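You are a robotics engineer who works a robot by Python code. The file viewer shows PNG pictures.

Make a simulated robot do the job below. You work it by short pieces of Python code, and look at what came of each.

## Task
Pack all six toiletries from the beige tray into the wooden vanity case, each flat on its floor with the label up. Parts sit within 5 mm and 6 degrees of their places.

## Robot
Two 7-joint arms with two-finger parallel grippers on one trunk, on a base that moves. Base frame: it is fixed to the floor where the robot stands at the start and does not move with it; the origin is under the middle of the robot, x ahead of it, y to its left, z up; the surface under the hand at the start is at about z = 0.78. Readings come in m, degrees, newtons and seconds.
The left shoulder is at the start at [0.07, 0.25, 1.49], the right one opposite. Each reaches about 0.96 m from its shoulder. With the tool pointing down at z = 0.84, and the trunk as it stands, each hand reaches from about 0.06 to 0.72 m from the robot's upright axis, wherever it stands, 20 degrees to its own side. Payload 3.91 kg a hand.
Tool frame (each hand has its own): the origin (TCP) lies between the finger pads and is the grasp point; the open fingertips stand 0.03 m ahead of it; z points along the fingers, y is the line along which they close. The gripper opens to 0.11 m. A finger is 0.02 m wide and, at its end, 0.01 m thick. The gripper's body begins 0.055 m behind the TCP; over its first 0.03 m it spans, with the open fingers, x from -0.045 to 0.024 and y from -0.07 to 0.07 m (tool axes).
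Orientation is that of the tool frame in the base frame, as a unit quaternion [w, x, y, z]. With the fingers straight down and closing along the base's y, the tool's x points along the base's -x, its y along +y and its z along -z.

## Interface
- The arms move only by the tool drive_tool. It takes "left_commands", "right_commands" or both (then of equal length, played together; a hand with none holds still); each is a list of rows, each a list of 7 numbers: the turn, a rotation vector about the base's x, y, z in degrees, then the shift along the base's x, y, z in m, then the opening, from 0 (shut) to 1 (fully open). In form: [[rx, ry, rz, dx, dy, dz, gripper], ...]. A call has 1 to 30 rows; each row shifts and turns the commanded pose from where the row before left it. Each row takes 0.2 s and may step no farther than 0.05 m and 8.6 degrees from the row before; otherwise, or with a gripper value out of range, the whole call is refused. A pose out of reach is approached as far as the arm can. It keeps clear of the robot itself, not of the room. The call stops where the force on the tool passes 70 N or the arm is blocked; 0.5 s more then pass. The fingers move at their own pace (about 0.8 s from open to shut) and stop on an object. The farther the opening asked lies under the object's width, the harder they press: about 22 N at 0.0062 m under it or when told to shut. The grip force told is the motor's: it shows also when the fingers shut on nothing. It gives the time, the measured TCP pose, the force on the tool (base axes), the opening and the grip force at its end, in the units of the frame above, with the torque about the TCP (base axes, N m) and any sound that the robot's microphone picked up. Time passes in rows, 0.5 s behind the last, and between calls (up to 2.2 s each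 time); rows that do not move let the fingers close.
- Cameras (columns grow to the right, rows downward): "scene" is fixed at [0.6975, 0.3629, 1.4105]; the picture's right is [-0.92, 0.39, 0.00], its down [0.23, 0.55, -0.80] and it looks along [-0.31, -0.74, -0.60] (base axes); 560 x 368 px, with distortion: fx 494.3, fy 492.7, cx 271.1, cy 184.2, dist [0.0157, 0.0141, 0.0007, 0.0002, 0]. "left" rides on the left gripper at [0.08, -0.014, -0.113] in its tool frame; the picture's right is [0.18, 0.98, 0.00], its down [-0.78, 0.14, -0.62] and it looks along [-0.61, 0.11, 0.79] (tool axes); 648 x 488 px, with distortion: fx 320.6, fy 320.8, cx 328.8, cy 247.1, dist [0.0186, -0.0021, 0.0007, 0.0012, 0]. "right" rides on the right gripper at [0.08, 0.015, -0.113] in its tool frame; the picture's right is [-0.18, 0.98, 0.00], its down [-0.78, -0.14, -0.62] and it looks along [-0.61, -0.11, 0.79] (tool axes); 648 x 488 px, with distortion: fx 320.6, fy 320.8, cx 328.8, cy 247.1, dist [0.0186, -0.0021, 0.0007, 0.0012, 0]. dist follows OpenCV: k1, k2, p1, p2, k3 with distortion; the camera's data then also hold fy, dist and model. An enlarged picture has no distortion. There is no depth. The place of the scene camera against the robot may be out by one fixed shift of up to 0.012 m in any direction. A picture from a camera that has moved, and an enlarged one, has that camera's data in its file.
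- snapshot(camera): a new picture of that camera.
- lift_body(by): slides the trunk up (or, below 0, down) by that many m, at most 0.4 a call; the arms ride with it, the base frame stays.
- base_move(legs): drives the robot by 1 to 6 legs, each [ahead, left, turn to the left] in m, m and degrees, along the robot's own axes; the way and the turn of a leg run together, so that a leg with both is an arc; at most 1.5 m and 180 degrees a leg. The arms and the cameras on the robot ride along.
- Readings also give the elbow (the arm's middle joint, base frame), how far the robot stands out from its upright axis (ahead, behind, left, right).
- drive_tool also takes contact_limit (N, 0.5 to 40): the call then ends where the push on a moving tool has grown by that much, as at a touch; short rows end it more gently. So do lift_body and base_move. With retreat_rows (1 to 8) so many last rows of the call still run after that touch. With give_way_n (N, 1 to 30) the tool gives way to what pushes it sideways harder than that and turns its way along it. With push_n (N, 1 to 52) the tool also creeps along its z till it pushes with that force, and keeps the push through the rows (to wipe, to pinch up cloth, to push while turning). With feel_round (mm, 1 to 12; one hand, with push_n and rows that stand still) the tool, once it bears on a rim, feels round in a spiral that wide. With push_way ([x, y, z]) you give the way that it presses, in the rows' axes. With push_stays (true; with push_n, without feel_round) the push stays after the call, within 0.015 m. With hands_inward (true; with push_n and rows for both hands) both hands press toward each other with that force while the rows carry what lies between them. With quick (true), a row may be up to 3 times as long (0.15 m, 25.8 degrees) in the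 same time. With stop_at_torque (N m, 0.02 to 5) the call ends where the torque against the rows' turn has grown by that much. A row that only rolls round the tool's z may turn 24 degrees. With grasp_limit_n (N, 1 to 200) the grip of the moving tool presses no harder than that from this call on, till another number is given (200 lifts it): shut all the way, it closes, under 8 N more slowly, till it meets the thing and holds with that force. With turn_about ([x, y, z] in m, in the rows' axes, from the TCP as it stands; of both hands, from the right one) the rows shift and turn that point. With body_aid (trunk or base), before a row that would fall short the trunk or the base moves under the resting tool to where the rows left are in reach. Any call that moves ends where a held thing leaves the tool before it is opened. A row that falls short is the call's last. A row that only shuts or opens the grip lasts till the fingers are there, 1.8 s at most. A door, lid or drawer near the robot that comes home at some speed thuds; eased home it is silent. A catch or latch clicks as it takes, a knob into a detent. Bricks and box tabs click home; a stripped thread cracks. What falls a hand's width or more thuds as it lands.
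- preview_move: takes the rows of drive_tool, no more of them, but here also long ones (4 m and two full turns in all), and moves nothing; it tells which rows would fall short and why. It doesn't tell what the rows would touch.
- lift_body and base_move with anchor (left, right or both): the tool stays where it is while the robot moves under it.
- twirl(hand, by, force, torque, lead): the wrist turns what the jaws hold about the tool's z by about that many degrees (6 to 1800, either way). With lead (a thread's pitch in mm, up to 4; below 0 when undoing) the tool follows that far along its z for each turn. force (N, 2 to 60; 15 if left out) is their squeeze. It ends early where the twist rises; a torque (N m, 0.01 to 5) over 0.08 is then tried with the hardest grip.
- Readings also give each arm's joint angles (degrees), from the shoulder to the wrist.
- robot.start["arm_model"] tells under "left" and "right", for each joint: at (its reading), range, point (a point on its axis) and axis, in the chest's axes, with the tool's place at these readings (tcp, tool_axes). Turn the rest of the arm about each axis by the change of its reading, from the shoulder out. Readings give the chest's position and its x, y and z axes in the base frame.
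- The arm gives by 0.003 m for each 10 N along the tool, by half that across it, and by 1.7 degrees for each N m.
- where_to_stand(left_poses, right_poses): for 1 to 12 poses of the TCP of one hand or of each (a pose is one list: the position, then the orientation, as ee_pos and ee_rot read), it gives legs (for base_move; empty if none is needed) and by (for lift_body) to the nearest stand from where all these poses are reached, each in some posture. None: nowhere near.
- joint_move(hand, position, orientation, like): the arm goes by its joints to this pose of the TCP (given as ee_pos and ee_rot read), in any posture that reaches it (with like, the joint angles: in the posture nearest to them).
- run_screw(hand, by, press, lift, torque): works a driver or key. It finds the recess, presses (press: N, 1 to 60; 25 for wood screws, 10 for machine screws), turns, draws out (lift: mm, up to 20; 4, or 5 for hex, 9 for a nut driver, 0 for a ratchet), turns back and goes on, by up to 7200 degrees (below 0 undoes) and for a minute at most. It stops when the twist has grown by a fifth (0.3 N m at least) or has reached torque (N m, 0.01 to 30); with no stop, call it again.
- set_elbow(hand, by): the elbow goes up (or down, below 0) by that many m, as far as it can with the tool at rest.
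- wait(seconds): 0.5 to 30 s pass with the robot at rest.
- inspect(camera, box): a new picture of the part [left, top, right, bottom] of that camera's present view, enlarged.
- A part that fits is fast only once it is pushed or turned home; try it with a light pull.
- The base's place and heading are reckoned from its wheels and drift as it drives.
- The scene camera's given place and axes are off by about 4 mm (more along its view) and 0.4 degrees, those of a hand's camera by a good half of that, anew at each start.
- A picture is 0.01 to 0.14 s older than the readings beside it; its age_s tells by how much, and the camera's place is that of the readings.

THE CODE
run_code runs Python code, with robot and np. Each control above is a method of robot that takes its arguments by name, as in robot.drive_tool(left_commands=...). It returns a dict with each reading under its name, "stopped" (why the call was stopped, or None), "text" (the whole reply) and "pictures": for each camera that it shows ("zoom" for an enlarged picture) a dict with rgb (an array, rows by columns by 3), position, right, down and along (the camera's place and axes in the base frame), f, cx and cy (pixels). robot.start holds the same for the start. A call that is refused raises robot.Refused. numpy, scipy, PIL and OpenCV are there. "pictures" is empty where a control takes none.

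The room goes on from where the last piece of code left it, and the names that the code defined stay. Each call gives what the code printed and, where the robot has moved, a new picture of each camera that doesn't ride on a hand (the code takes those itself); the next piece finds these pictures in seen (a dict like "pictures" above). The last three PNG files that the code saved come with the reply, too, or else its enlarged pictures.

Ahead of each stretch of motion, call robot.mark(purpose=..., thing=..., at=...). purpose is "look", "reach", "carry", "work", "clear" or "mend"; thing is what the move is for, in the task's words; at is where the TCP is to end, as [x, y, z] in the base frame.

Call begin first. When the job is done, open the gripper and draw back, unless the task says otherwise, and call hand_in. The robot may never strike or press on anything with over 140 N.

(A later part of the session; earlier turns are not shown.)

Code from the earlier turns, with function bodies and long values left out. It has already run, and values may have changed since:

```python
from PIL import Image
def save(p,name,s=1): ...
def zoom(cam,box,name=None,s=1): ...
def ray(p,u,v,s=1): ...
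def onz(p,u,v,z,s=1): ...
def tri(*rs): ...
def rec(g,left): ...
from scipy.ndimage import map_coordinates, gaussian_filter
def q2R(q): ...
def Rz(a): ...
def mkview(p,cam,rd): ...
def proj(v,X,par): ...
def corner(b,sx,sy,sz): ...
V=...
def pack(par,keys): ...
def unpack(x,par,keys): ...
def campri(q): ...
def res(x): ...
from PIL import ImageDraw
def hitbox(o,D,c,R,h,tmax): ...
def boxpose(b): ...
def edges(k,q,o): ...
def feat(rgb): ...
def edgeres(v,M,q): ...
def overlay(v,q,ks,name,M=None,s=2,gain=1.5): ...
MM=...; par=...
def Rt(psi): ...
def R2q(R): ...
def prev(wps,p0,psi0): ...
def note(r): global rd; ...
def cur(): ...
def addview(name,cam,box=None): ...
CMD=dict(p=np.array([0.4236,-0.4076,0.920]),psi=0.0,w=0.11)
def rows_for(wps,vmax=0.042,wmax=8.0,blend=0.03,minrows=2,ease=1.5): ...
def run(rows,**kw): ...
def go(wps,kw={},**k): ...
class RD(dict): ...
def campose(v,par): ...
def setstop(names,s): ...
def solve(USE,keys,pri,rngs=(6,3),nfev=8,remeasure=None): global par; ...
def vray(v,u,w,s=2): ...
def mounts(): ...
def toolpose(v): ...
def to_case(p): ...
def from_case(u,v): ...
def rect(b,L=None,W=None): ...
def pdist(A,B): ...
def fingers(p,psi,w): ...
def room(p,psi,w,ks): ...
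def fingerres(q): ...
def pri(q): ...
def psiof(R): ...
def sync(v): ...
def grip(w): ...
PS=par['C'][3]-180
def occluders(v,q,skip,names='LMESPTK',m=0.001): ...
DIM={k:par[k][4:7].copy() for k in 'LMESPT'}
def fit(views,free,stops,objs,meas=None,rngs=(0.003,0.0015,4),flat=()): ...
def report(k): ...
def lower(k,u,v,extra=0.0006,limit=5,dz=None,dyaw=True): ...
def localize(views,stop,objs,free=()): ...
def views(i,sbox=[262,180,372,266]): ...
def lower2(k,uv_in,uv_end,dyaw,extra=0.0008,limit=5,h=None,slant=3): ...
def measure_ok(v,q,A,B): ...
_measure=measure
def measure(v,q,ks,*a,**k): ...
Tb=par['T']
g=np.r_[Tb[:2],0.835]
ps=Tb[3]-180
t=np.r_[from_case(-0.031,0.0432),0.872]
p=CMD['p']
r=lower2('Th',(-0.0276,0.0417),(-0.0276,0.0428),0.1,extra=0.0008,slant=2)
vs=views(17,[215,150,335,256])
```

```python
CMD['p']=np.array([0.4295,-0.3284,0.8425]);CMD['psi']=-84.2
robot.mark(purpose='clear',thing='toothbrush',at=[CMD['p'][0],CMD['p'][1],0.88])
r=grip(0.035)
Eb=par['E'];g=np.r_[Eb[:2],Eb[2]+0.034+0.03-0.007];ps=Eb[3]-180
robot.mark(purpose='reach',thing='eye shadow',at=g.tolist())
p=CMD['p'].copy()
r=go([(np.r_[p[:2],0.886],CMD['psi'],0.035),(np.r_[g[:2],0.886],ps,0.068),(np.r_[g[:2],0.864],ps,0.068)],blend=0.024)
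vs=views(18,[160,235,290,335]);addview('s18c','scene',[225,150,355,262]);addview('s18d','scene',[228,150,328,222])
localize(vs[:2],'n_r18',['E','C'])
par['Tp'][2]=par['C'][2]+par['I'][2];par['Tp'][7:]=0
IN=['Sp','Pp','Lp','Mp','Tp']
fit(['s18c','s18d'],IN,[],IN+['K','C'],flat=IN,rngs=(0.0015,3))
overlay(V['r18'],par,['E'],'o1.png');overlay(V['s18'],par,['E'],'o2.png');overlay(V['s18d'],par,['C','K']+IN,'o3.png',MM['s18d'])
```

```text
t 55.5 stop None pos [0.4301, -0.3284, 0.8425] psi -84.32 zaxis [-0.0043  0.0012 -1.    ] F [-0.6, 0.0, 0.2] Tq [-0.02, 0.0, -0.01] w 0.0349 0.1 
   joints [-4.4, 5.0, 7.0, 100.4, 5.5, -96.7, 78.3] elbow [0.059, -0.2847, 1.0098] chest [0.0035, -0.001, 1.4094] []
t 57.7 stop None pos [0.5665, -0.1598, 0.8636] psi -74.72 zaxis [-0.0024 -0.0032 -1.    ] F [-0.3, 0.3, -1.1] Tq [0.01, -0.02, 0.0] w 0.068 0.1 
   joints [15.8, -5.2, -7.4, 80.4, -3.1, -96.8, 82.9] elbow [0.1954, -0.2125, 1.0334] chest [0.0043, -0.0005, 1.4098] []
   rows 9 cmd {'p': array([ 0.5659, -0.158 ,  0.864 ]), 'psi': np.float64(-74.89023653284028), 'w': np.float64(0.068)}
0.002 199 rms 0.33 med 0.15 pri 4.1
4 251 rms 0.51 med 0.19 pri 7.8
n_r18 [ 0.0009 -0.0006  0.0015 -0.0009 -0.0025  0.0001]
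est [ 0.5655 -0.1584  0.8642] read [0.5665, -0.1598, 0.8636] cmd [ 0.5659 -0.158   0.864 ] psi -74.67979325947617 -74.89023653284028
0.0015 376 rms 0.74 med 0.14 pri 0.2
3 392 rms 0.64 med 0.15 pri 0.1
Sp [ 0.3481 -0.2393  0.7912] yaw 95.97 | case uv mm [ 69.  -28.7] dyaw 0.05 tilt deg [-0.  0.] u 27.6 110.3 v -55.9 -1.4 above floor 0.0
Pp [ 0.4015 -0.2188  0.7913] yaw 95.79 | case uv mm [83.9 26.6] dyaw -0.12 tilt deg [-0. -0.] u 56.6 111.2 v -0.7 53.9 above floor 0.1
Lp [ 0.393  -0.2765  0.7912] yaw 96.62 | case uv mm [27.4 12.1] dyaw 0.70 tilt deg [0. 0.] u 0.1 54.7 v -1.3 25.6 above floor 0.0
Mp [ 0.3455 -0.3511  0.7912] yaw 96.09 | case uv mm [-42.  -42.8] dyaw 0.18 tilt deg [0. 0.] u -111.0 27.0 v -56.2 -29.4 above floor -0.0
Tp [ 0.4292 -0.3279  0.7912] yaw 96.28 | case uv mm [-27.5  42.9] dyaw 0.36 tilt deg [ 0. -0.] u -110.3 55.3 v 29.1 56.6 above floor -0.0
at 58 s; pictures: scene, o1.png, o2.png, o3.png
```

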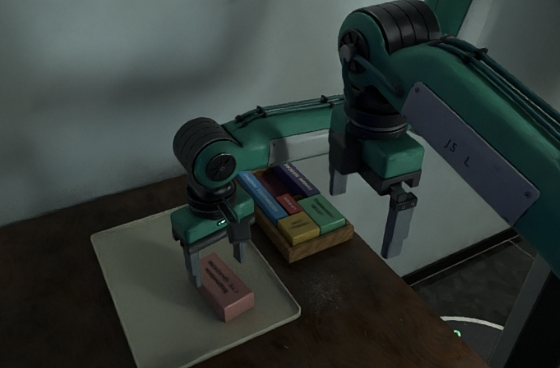

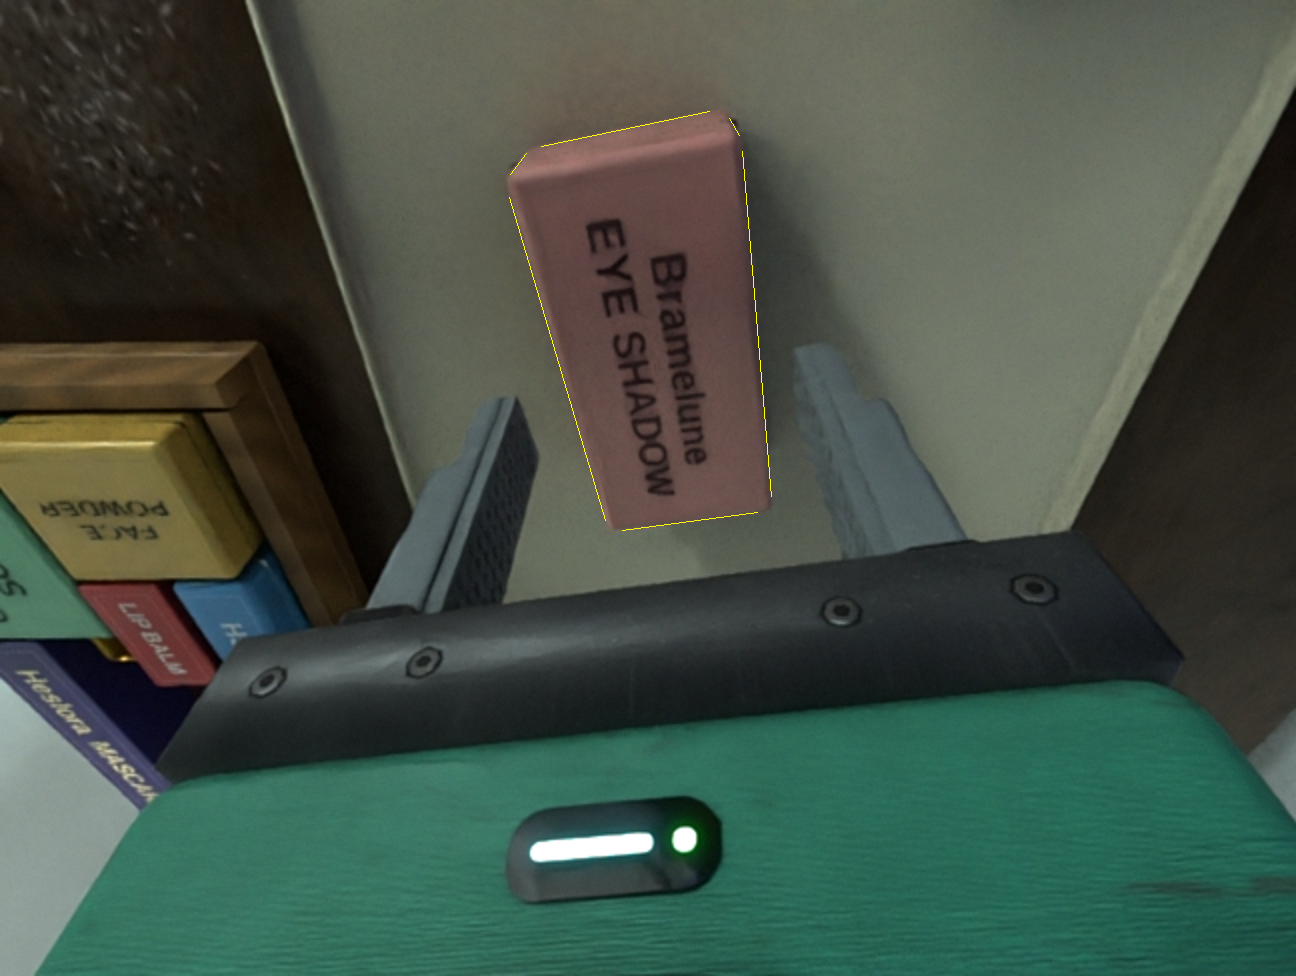

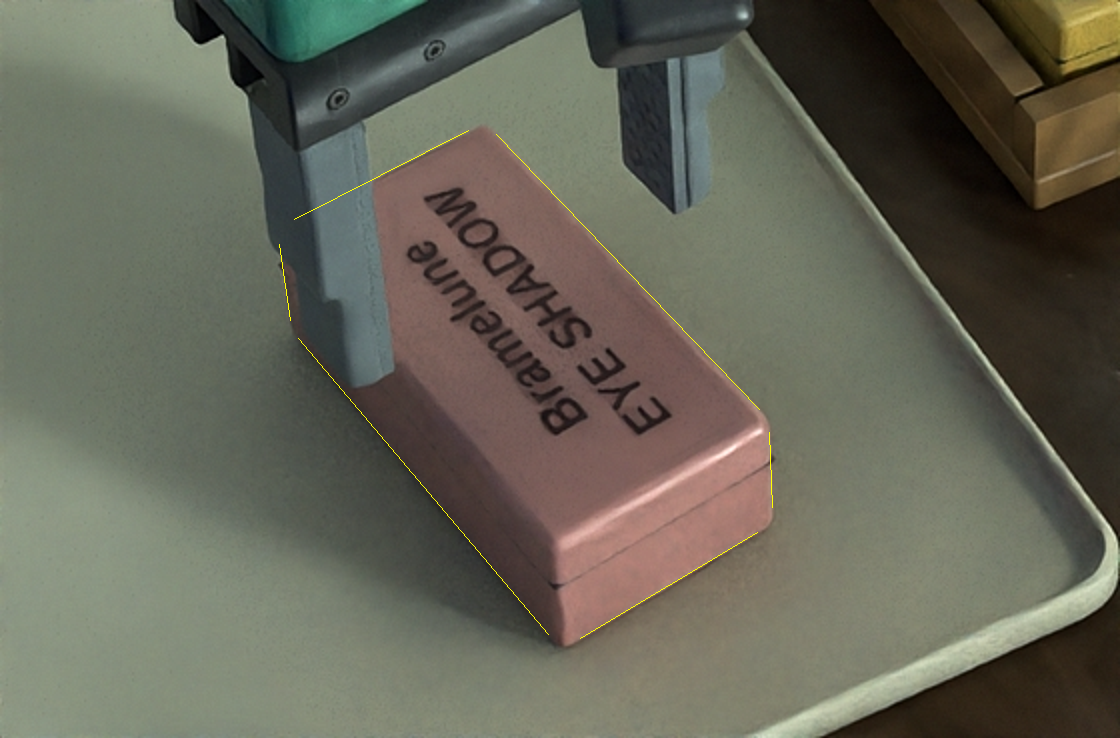

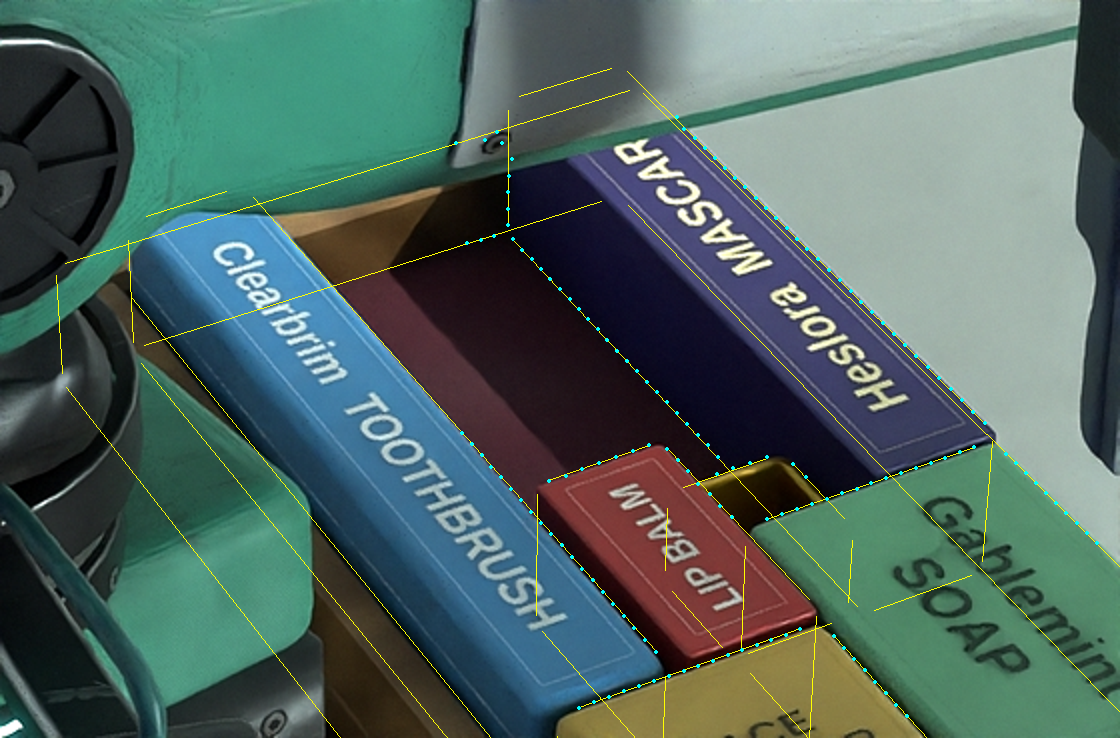

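```python
r=go([(g+[0,0,0.0007],ps,0.068)],vmax=0.012)
print(g)
assert abs(r['right_ee_pos'][2]-g[2])<0.002 and abs(r['right_wrist_force'][2])<3
r=grip(0.0)
assert 0.050<r['right_grip_width']<0.057
t=np.r_[from_case(-0.0585,0.0),0.888]
robot.mark(purpose='carry',thing='eye shadow',at=[t[0],t[1],0.856])
p=CMD['p']
r=go([(np.r_[p[:2],0.907],CMD['psi'],0),(np.r_[t[:2],0.91],PS,0),(t,PS,0)],vmax=0.032,blend=0.022)
vs=views(19,[220,135,345,245]);addview('r19b','right',[200,0,440,180]);setstop(['r19b'],'n_r19')
par['Eh']=np.r_[CMD['p'][:2],CMD['p'][2]-0.057,CMD['psi']+180,DIM['E']]
fit(vs+['r19b'],['Eh'],['n_r19'],['Eh']+IN+['K','C'],rngs=(0.004,0.003,0.002,0.001,4))
overlay(V['r19b'],par,['Eh','Lp','K','Mp','Tp'],'o1.png',MM['r19b']);overlay(V['r19'],par,['C','Eh']+IN,'o2.png',MM['r19']);overlay(V['s19'],par,['C','Eh']+IN,'o3.png',MM['s19'])
```

```text
t 58.9 stop None pos [0.5653, -0.1571, 0.8407] psi -74.72 zaxis [-0.004 -0.002 -1.   ] F [-0.4, 0.7, 0.4] Tq [-0.03, -0.01, 0.0] w 0.068 0.1 
   joints [15.7, -5.3, -7.2, 76.8, -3.1, -93.1, 82.9] elbow [0.1954, -0.2125, 1.0334] chest [0.0043, -0.0002, 1.4098] []
   rows 4 cmd {'p': array([ 0.5659, -0.158 ,  0.8408]), 'psi': np.float64(-74.89023653284028), 'w': np.float64(0.068)}
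[ 0.5659 -0.158   0.8401]
t 59.8 stop None pos [0.5657, -0.1573, 0.8408] psi -75.21 zaxis [-0.0056 -0.0007 -1.    ] F [0.2, -0.4, -0.6] Tq [0.02, -0.04, -0.02] w 0.0541 21.9 
   joints [15.8, -5.4, -7.1, 76.7, -3.3, -93.1, 83.3] elbow [0.1979, -0.212, 1.0328] chest [0.0043, -0.0004, 1.4098] []
t 62.9 stop None pos [0.3905, -0.3627, 0.8852] psi -84.08 zaxis [-0.0042 -0.0016 -1.    ] F [0.4, 0.6, 0.3] Tq [0.0, -0.03, 0.03] w 0.0541 21.4 
   joints [-8.9, 6.8, 12.1, 110.4, 8.7, -103.0, 75.0] elbow [0.0268, -0.3015, 1.0153] chest [0.0035, -0.001, 1.4092] []
   rows 13 cmd {'p': array([ 0.3897, -0.3632,  0.888 ]), 'psi': np.float64(-84.08356196221705), 'w': np.float64(0.0)}
0.004 1020 rms 1.71 med 0.33 pri 78.5
0.003 1022 rms 1.20 med 0.31 pri 82.7
0.002 1058 rms 1.13 med 0.36 pri 78.3
0.001 1029 rms 0.78 med 0.23 pri 28.0
4 1023 rms 0.92 med 0.22 pri 16.2
n_r19 [-0.0005 -0.0007  0.0009  0.0016 -0.0021  0.0057]
Eh [ 0.3904 -0.363   0.8303] yaw 96.20 | case uv mm [-58.4   0.7] dyaw 0.28 tilt deg [ 0.03 -0.11] u -113.8 -3.0 v -26.9 28.3 above floor 39.1
at 63 s; pictures: scene, o1.png, o2.png, o3.png
```

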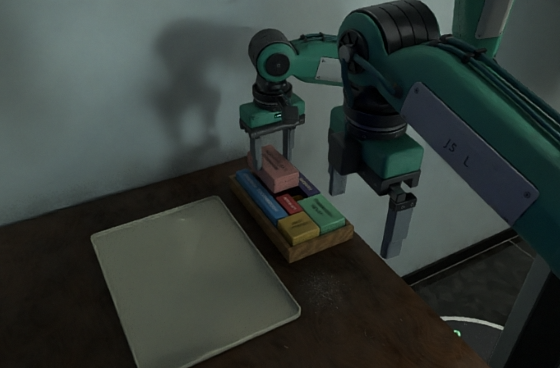

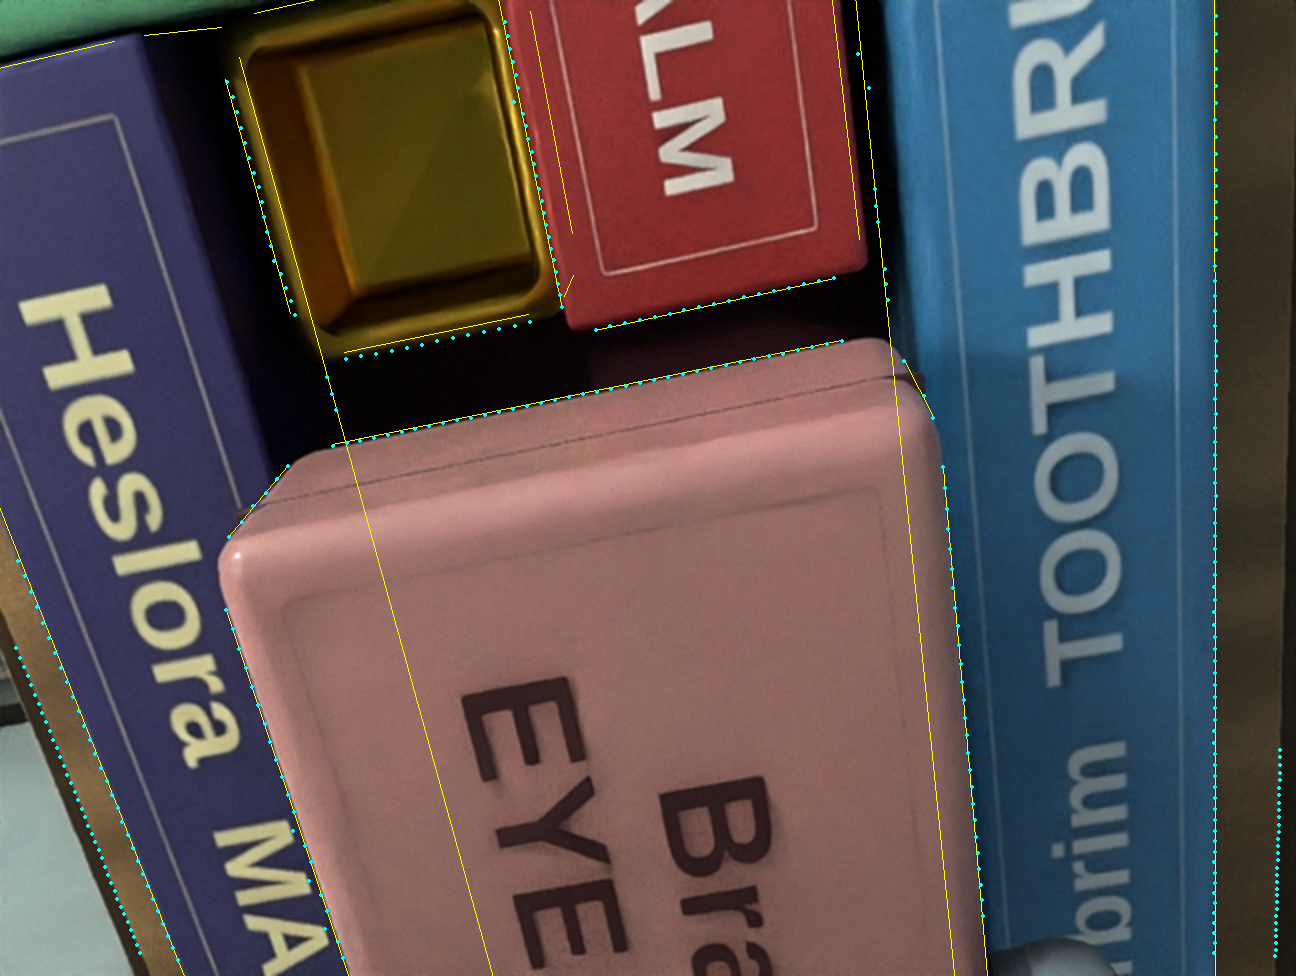

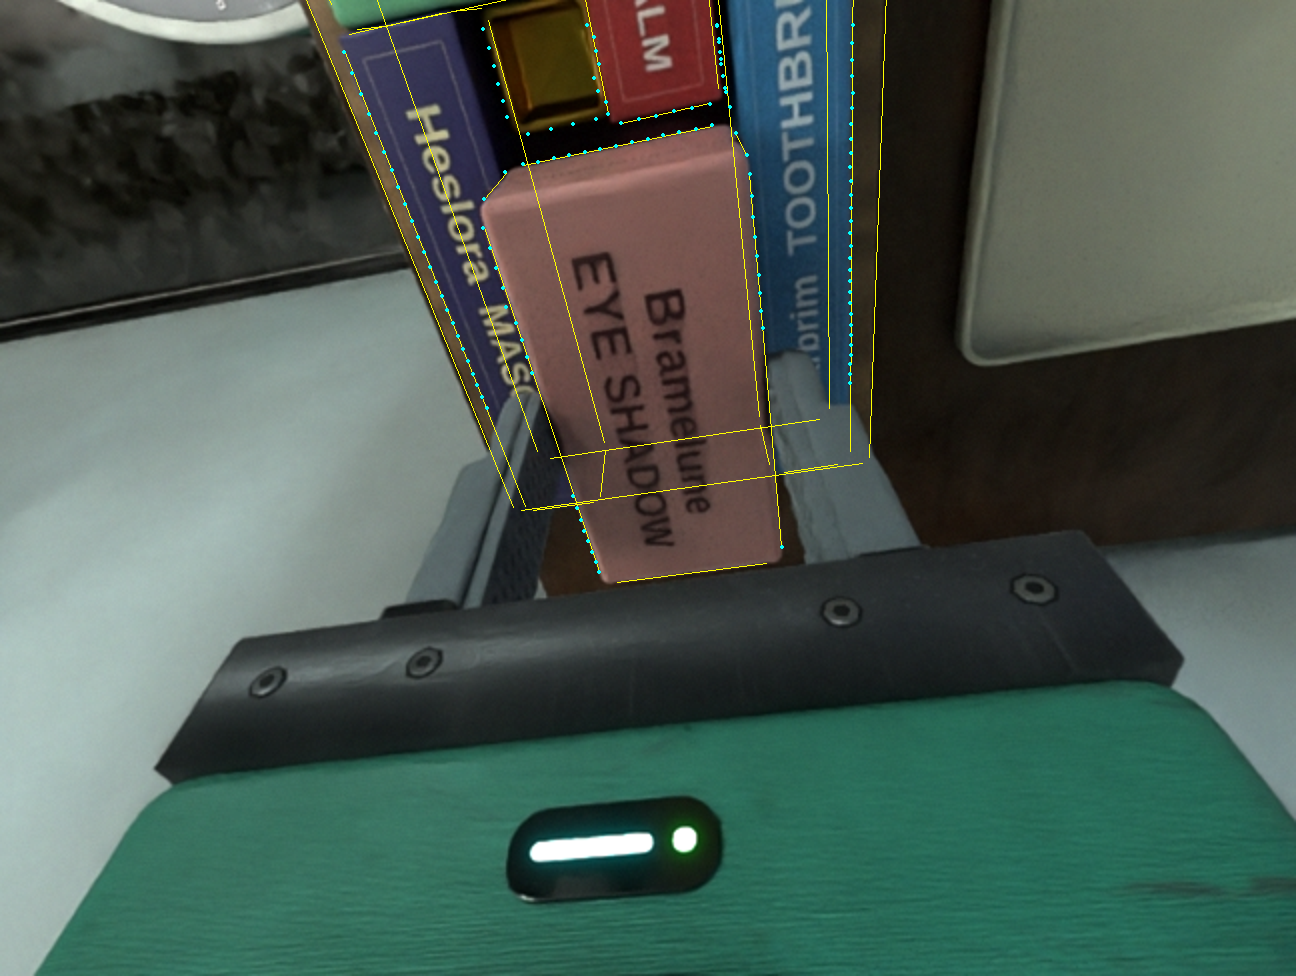

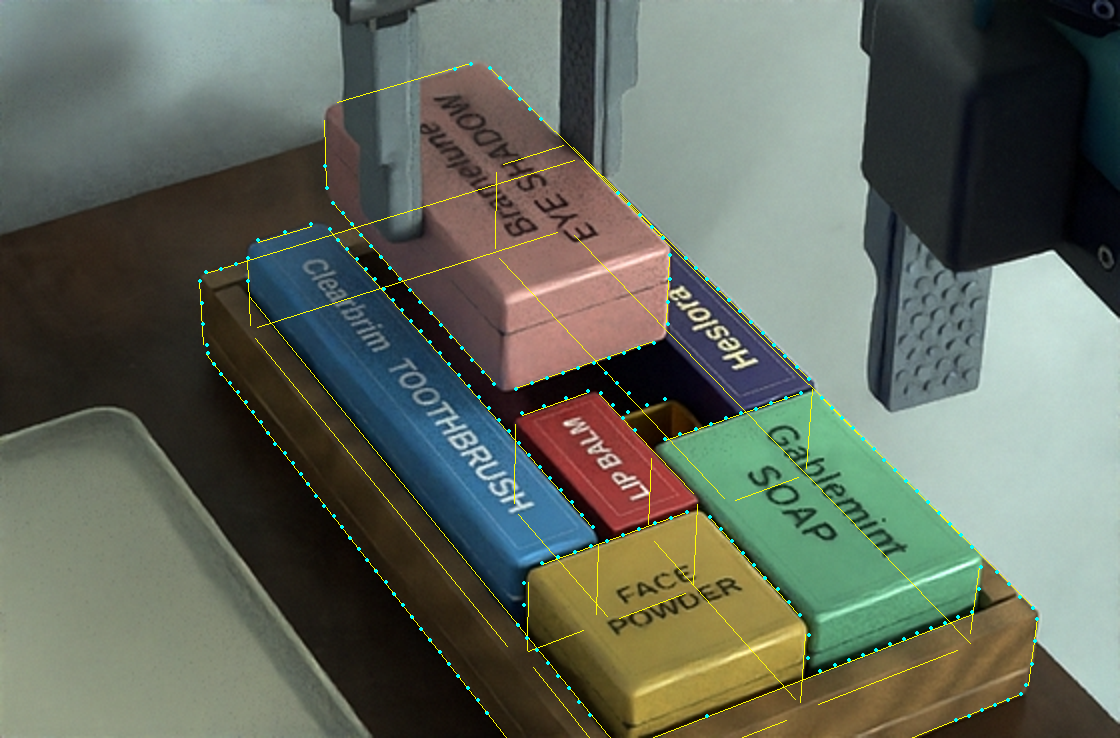

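```python
print(toolpose(V['r19'])[0])
d=from_case(-0.0574,-0.0001)-par['Eh'][:2];e=from_case(-0.0559,-0.0001)-from_case(-0.0574,-0.0001)
rows=[[0,0,-0.1,d[0],d[1],-0.0025,0],[0,0,0,0,0,-0.004,0],[0,0,0,0,0,-0.0035,0],[0,0,0,e[0],e[1],-0.003,0],[0,0,0,0,0,-0.0035,0],[0,0,0,0,0,-0.004,0],[0,0,0,0,0,-0.004,0],[0,0,0,0,0,-0.003,0],[0,0,0,0,0,-0.002,0],[0,0,0,0,0,-0.001,0]]
r=run([list(map(float,x)) for x in rows],contact_limit=4)
vs=views(20,[220,135,345,245]);addview('r20b','right',[200,0,440,180]);setstop(['r20b'],'n_r20')
par['Ep']=par['Eh'].copy();par['Ep'][:2]=from_case(-0.0559,0);par['Ep'][2]+=r['right_ee_pos'][2]-0.8858
fit(vs+['r20b'],['Ep'],['n_r20'],['Ep']+IN+['K','C'],rngs=(0.002,0.001,4))
overlay(V['r20'],par,['Ep'],'o2.png',MM['r20']);overlay(V['s20'],par,['Ep'],'o3.png',MM['s20'])
```

```text
[ 0.3906 -0.3636  0.8874]
t 65.2 stop None pos [0.3889, -0.3599, 0.8555] psi -84.08 zaxis [-0.0027 -0.003  -1.    ] F [-0.8, 0.0, -1.3] Tq [-0.03, 0.04, -0.01] w 0.0541 21.5 
   joints [-9.5, 6.2, 11.6, 106.5, 7.9, -98.3, 74.7] elbow [0.0269, -0.2966, 1.0143] chest [0.0037, -0.0006, 1.4076] []
   rows 10 cmd {'p': array([ 0.3887, -0.3608,  0.8575]), 'psi': np.float64(-84.18356196221704), 'w': np.float64(0.0)}
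0.002 523 rms 2.01 med 0.48 pri 19.6
0.001 603 rms 0.91 med 0.40 pri 15.6
4 663 rms 1.26 med 0.39 pri 11.4
n_r20 [ 0.0007 -0.0003 -0.0011 -0.0026  0.0012  0.0032]
Ep [ 0.39   -0.36    0.8035] yaw 96.08 | case uv mm [-55.3   0.6] dyaw 0.16 tilt deg [-0.96  0.25] u -110.6 -0.0 v -26.9 28.1 above floor 12.3
at 65 s; pictures: scene, o2.png, o3.png
```

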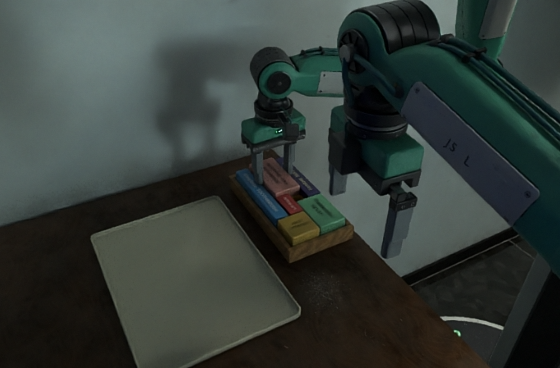

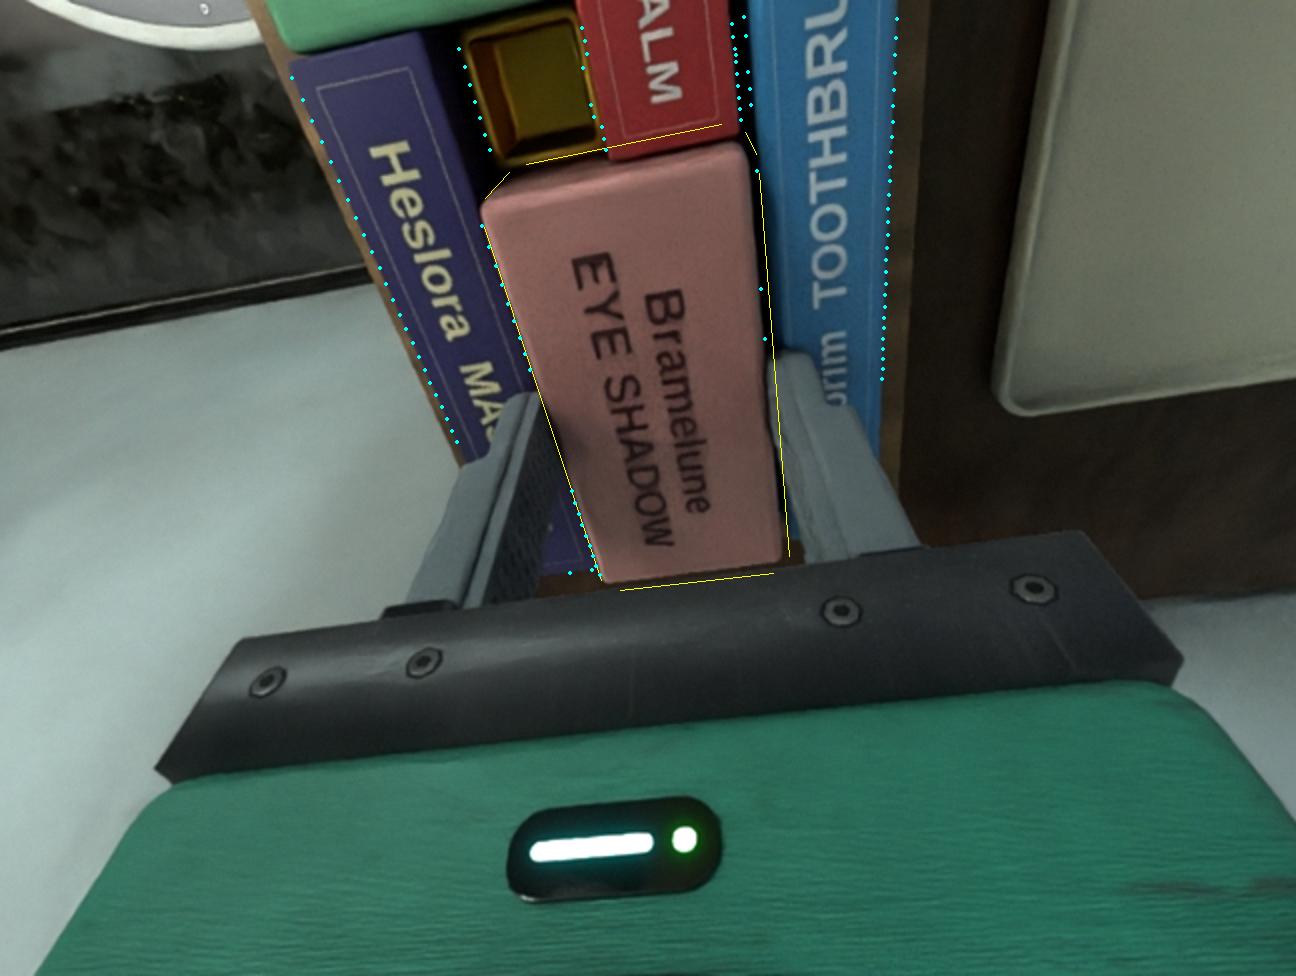

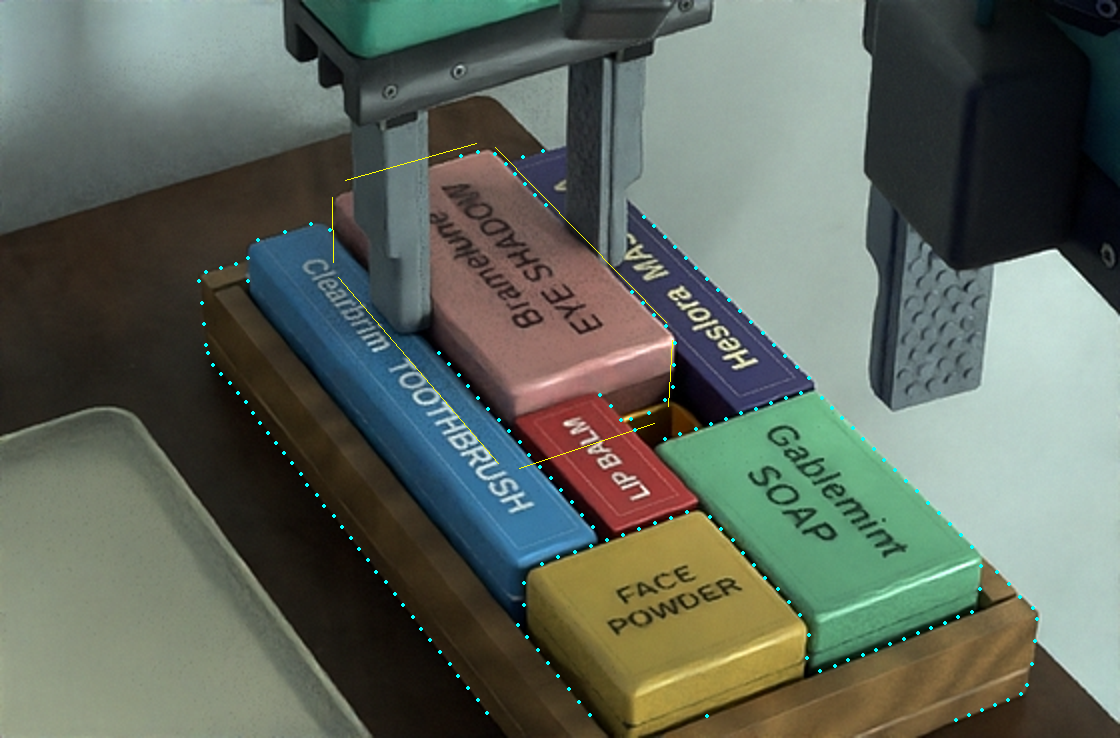

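```python
p=CMD['p'].copy()
robot.mark(purpose='clear',thing='eye shadow',at=[p[0],p[1],0.96])
r=grip(0.061);print([l for l in r['text'].split('\n') if 'sound' in l or 'thud' in l or 'micro' in l])
addview('s21','scene',[220,135,345,245]);addview('r21','right')
save(V['s21'],'o1.png',2);save(V['r21'],'o2.png',2)
print(r['text'])
```

```text
t 65.8 stop None pos [0.3887, -0.3599, 0.8559] psi -84.09 zaxis [-0.0056 -0.0003 -1.    ] F [0.0, -0.2, -0.2] Tq [-0.03, 0.0, -0.01] w 0.0613 0.0 
   joints [-9.5, 6.1, 11.5, 106.5, 7.9, -98.4, 74.7] elbow [0.0252, -0.2953, 1.0128] chest [0.0036, -0.0005, 1.4077] []
[]
time_s: 65.8
left_ee_pos: [0.4247, -0.0095, 1.0375]
left_ee_rot: [-0.001, 0.0, 1.0, 0.001]
left_wrist_force: [-0.7, 0.8, -0.3]
left_mean force: [-0.29, 0.12, -0.12]
left_ft_torque: [0.0, 0.02, -0.02]
left_grip_width: 0.1099
left_finger_force: 0.1
left_joint angles: [46.3, 16.6, -72.4, 110.6, 50.8, -105.3, 81.9]
left_elbow: [0.3534, 0.3465, 1.1451]
right_ee_pos: [0.3887, -0.3599, 0.8559]
right_ee_rot: [-0.002, 0.67, 0.743, -0.002]
right_wrist_force: [0.0, -0.2, -0.2]
right_mean force: [-0.1, 0.2, -0.25]
right_ft_torque: [-0.03, 0.0, -0.01]
right_grip_width: 0.0613
right_finger_force: 0.0
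right_joint angles: [-9.5, 6.1, 11.5, 106.5, 7.9, -98.4, 74.7]
right_elbow: [0.0252, -0.2953, 1.0128]
right joints allow a turn about the tool's z of: [60.0, -300.0]
trunk travel left (down, up): [-0.845, 0.095]
robot x, y, heading: [0.0024, 0.0005, 0.1]
stands out: [0.469, 0.29, 0.415, 0.406]
chest position: [0.0036, -0.0005, 1.4077]
chest axes: [[1.0, 0.0, -0.0026], [0.0, 1.0, 0.0005], [0.0026, -0.0005, 1.0]]
at 66 s; pictures: scene, o1.png, o2.png
```

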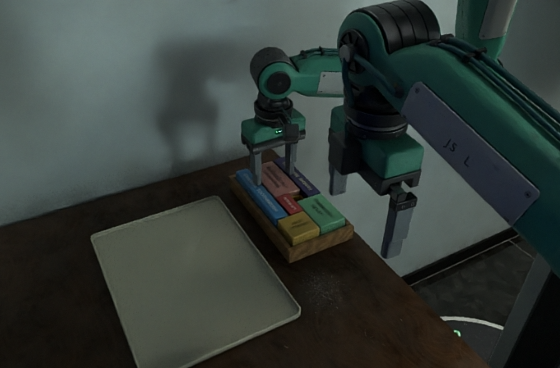

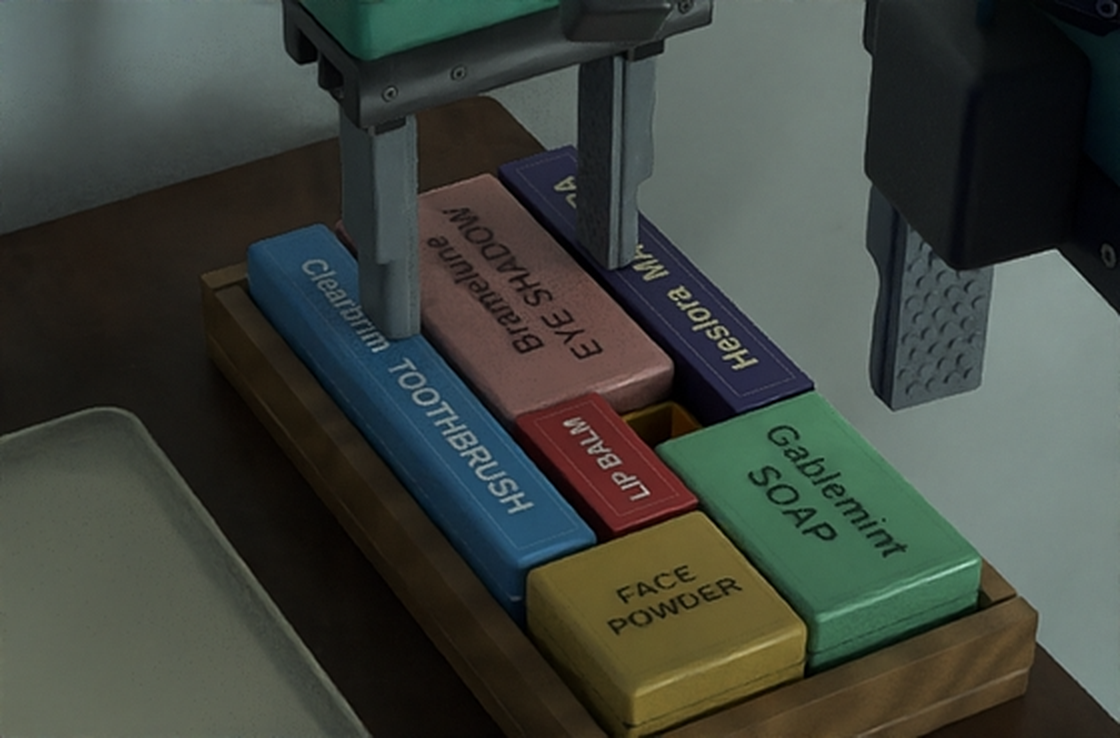

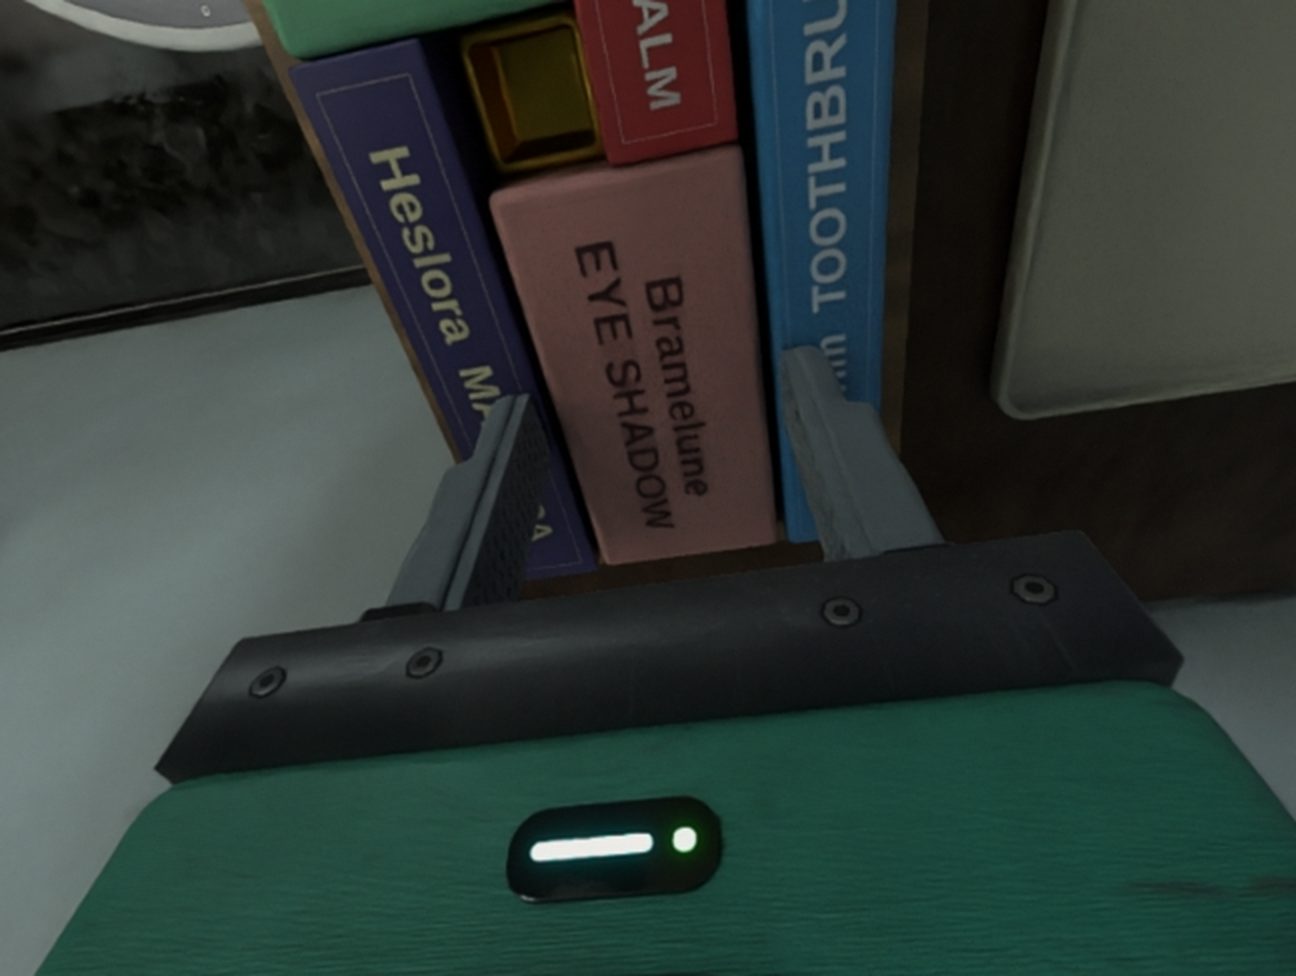

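```python
p=CMD['p'].copy()
r=go([(p+[0,0,0.03],CMD['psi'],0.061),(np.r_[p[:2],0.975],CMD['psi'],0.11)],blend=0.01)
vs=views(22,[220,145,365,268]);addview('r22b','right',[170,0,500,248]);setstop(['r22b'],'n_r22')
par['Ep']=np.r_[from_case(-0.0555,0.0005),par['C'][2]+par['I'][2],par['C'][3],DIM['E'],0,0]
ALL=IN+['Ep']
fit(vs+['r22b'],ALL,['n_r22'],ALL+['K','C'],rngs=(0.0015,0.001,3))
def tops(v,name):
    im=Image.fromarray(np.clip(v['rgb']*1.5,0,255).astype(np.uint8)).resize((v['rgb'].shape[1]*2,v['rgb'].shape[0]*2),Image.BICUBIC);d=ImageDraw.Draw(im)
    zt=par['C'][2]+par['I'][2]+0.034
    for k,(u,w) in dict(S=(70,-28),P=(84,28),L=(28,14),M=(-42,-42),T=(-28,42),E=(-56,0)).items():
        Q=rect(np.r_[from_case(u/1000,w/1000),0,par['C'][3],DIM[k]]);U=(proj(v,np.c_[Q,[zt]*4],par)+.5)*2-.5
        d.line([tuple(x) for x in np.r_[U,U[:1]]],fill=(255,255,0))
    im.save(name)
tops(V['r22b'],'o1.png');tops(V['s22'],'o2.png')
addview('l22','left');save(V['l22'],'o3.png',1.3)
```

```text
t 67.4 stop None pos [0.39, -0.3601, 0.9737] psi -84.00 zaxis [ 0.003  -0.0027 -1.    ] F [-0.6, -0.5, 0.2] Tq [-0.01, 0.02, 0.02] w 0.1098 0.1 
   joints [-7.3, 17.5, 7.3, 121.2, 19.8, -114.2, 87.3] elbow [0.0402, -0.3739, 1.0256] chest [0.0036, -0.0004, 1.4077] []
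   rows 5 cmd {'p': array([ 0.3887, -0.3608,  0.975 ]), 'psi': np.float64(-84.18356196221704), 'w': np.float64(0.11)}
0.0015 761 rms 0.67 med 0.12 pri 13.1
0.001 1090 rms 0.48 med 0.10 pri 18.1
3 1175 rms 0.63 med 0.11 pri 33.8
n_r22 [ 0.001  -0.0011 -0.0011 -0.0008 -0.0017  0.0017]
Sp [ 0.3487 -0.2382  0.7923] yaw 96.55 | case uv mm [ 70.  -27.9] dyaw 0.64 tilt deg [-0.57  0.67] u 28.4 111.6 v -55.6 -0.2 above floor 1.1
Pp [ 0.4022 -0.2168  0.7934] yaw 96.28 | case uv mm [85.8 27.4] dyaw 0.36 tilt deg [-0.48  0.36] u 58.4 113.3 v 0.0 54.9 above floor 2.2
Lp [ 0.3932 -0.2765  0.7924] yaw 98.71 | case uv mm [27.4 12.4] dyaw 2.79 tilt deg [-0.31  0.27] u -0.4 55.1 v -2.1 26.8 above floor 1.2
Mp [ 0.3457 -0.3505  0.7915] yaw 96.25 | case uv mm [-41.3 -42.5] dyaw 0.33 tilt deg [-0.63  0.33] u -110.4 27.7 v -56.1 -28.9 above floor 0.3
Tp [ 0.4295 -0.3274  0.7926] yaw 96.03 | case uv mm [-27.1  43.3] dyaw 0.11 tilt deg [-1.37  0.05] u -109.8 55.7 v 29.9 56.7 above floor 1.4
Ep [ 0.3901 -0.3575  0.7969] yaw 95.85 | case uv mm [-52.9   0.9] dyaw -0.07 tilt deg [ 0.46 -4.36] u -108.2 2.3 v -26.5 28.4 above floor 5.7
at 67 s; pictures: scene, o1.png, o2.png, o3.png
```

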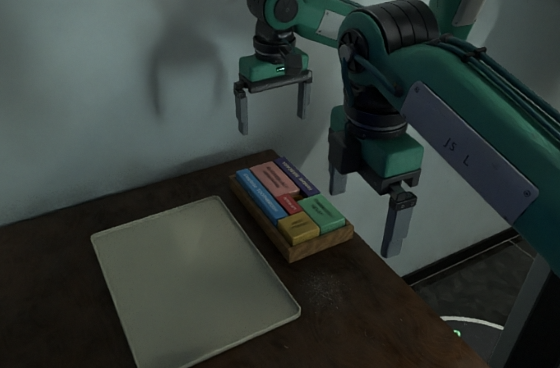

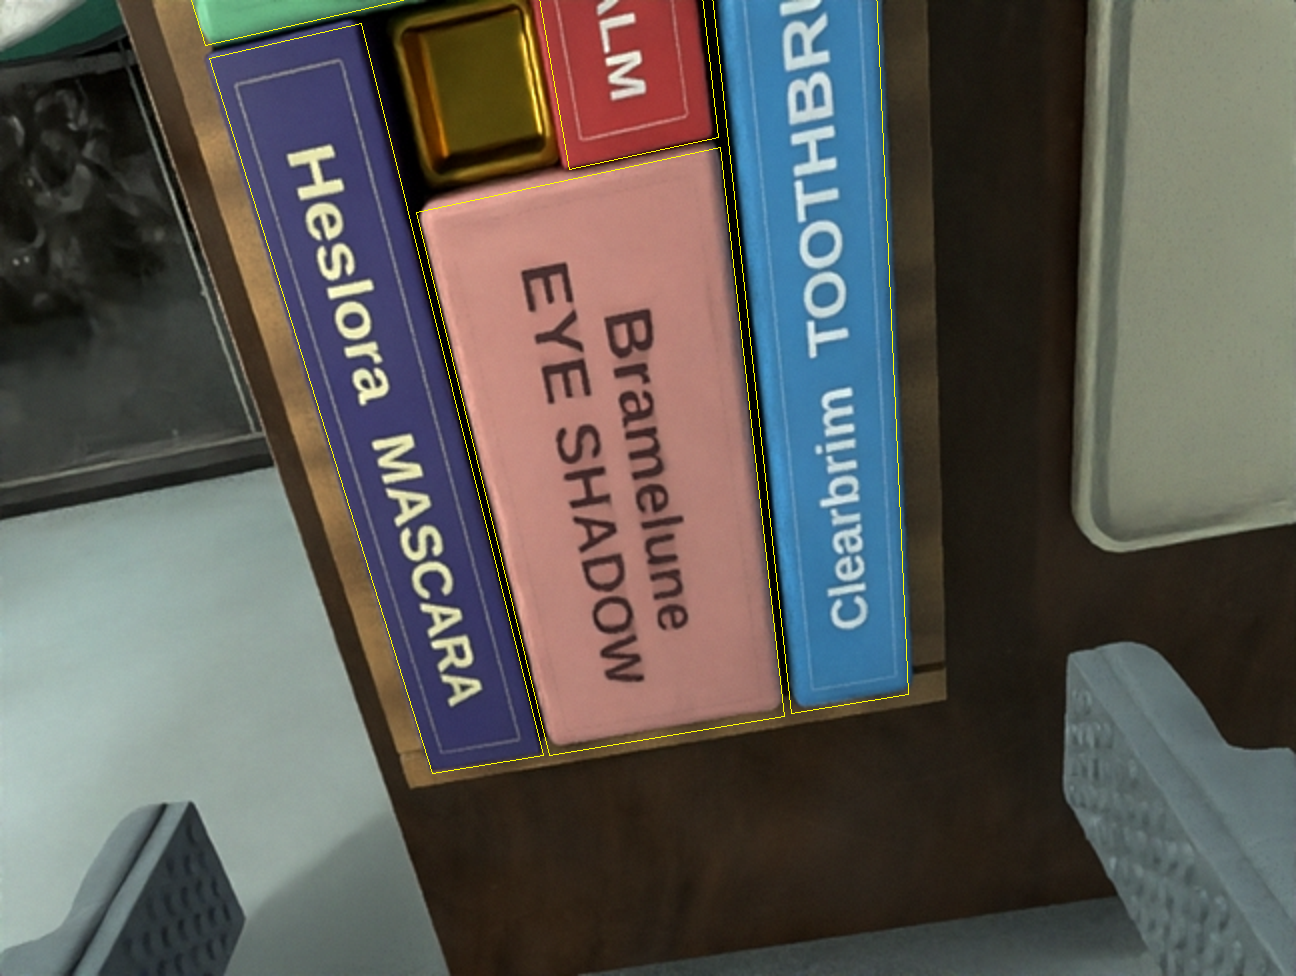

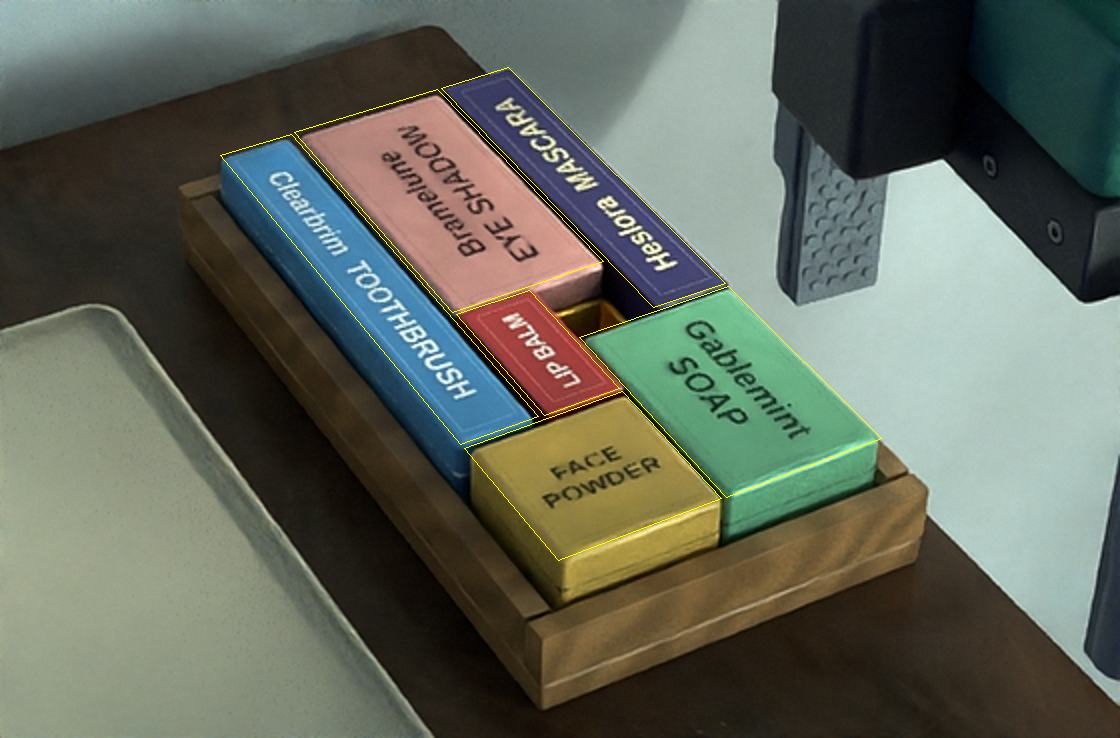

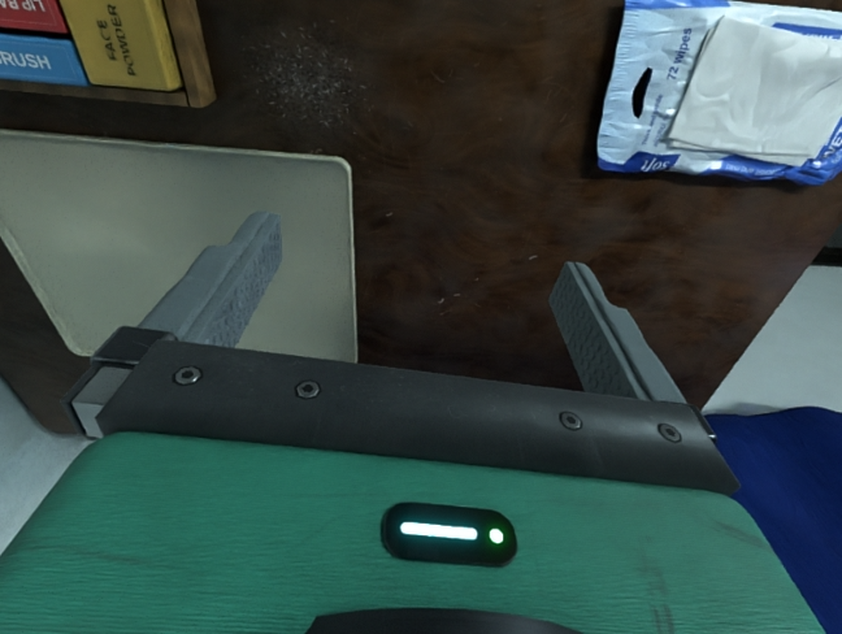

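```python
addview('s23','scene',[232,152,332,218]);addview('s23b','scene',[262,185,355,250]);addview('r23','right',[230,20,430,200]);setstop(['r23'],'n_r22')
def patch(v,u0,u1,v0,v1,z):
    us,vs_=np.meshgrid(np.arange(u0,u1,0.4)/1000,np.arange(v0,v1,0.4)/1000);C=par['C'];R=Rz(C[3])[:2,:2]
    XY=C[:2]+np.c_[us.ravel(),-vs_.ravel()]@R.T;U=proj(v,np.c_[XY,np.full(len(XY),z)],par)
    a=map_coordinates(v['img'].mean(-1),[U[:,1],U[:,0]],order=1).reshape(us.shape);a=gaussian_filter(a,1)-gaussian_filter(a,8);return a/np.linalg.norm(a)
zf=par['C'][2]+par['I'][2]
for nm,b in dict(E_far=(-95,-70,-14,14),E_mid=(-68,-43,-14,14),E_near=(-42,-17,-14,14),T_far=(-95,-65,35,50),T_near=(-40,-10,35,50),M_far=(-98,-68,-50,-35),M_near=(-20,10,-50,-35),L=(8,22,5,20)).items():
    zs=np.arange(0.028,0.046,0.00025);c=[(patch(V['s23'],*b,zf+z)*patch(V['r22b'],*b,zf+z)).sum() for z in zs]
    print(nm,'top above floor %.1f mm  ncc %.2f'%(zs[np.argmax(c)]*1000,max(c)))
save(np.clip(V['s23']['rgb']*1.5,0,255).astype(np.uint8),'o1.png',2)
```

```text
E_far top above floor 34.5 mm  ncc 0.97
E_mid top above floor 34.5 mm  ncc 0.97
E_near top above floor 34.5 mm  ncc 0.98
T_far top above floor 34.5 mm  ncc 0.97
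T_near top above floor 34.5 mm  ncc 0.95
M_far top above floor 34.5 mm  ncc 0.99
M_near top above floor 34.5 mm  ncc 0.97
L top above floor 34.5 mm  ncc 0.98
at 67 s; pictures: o1.png
```

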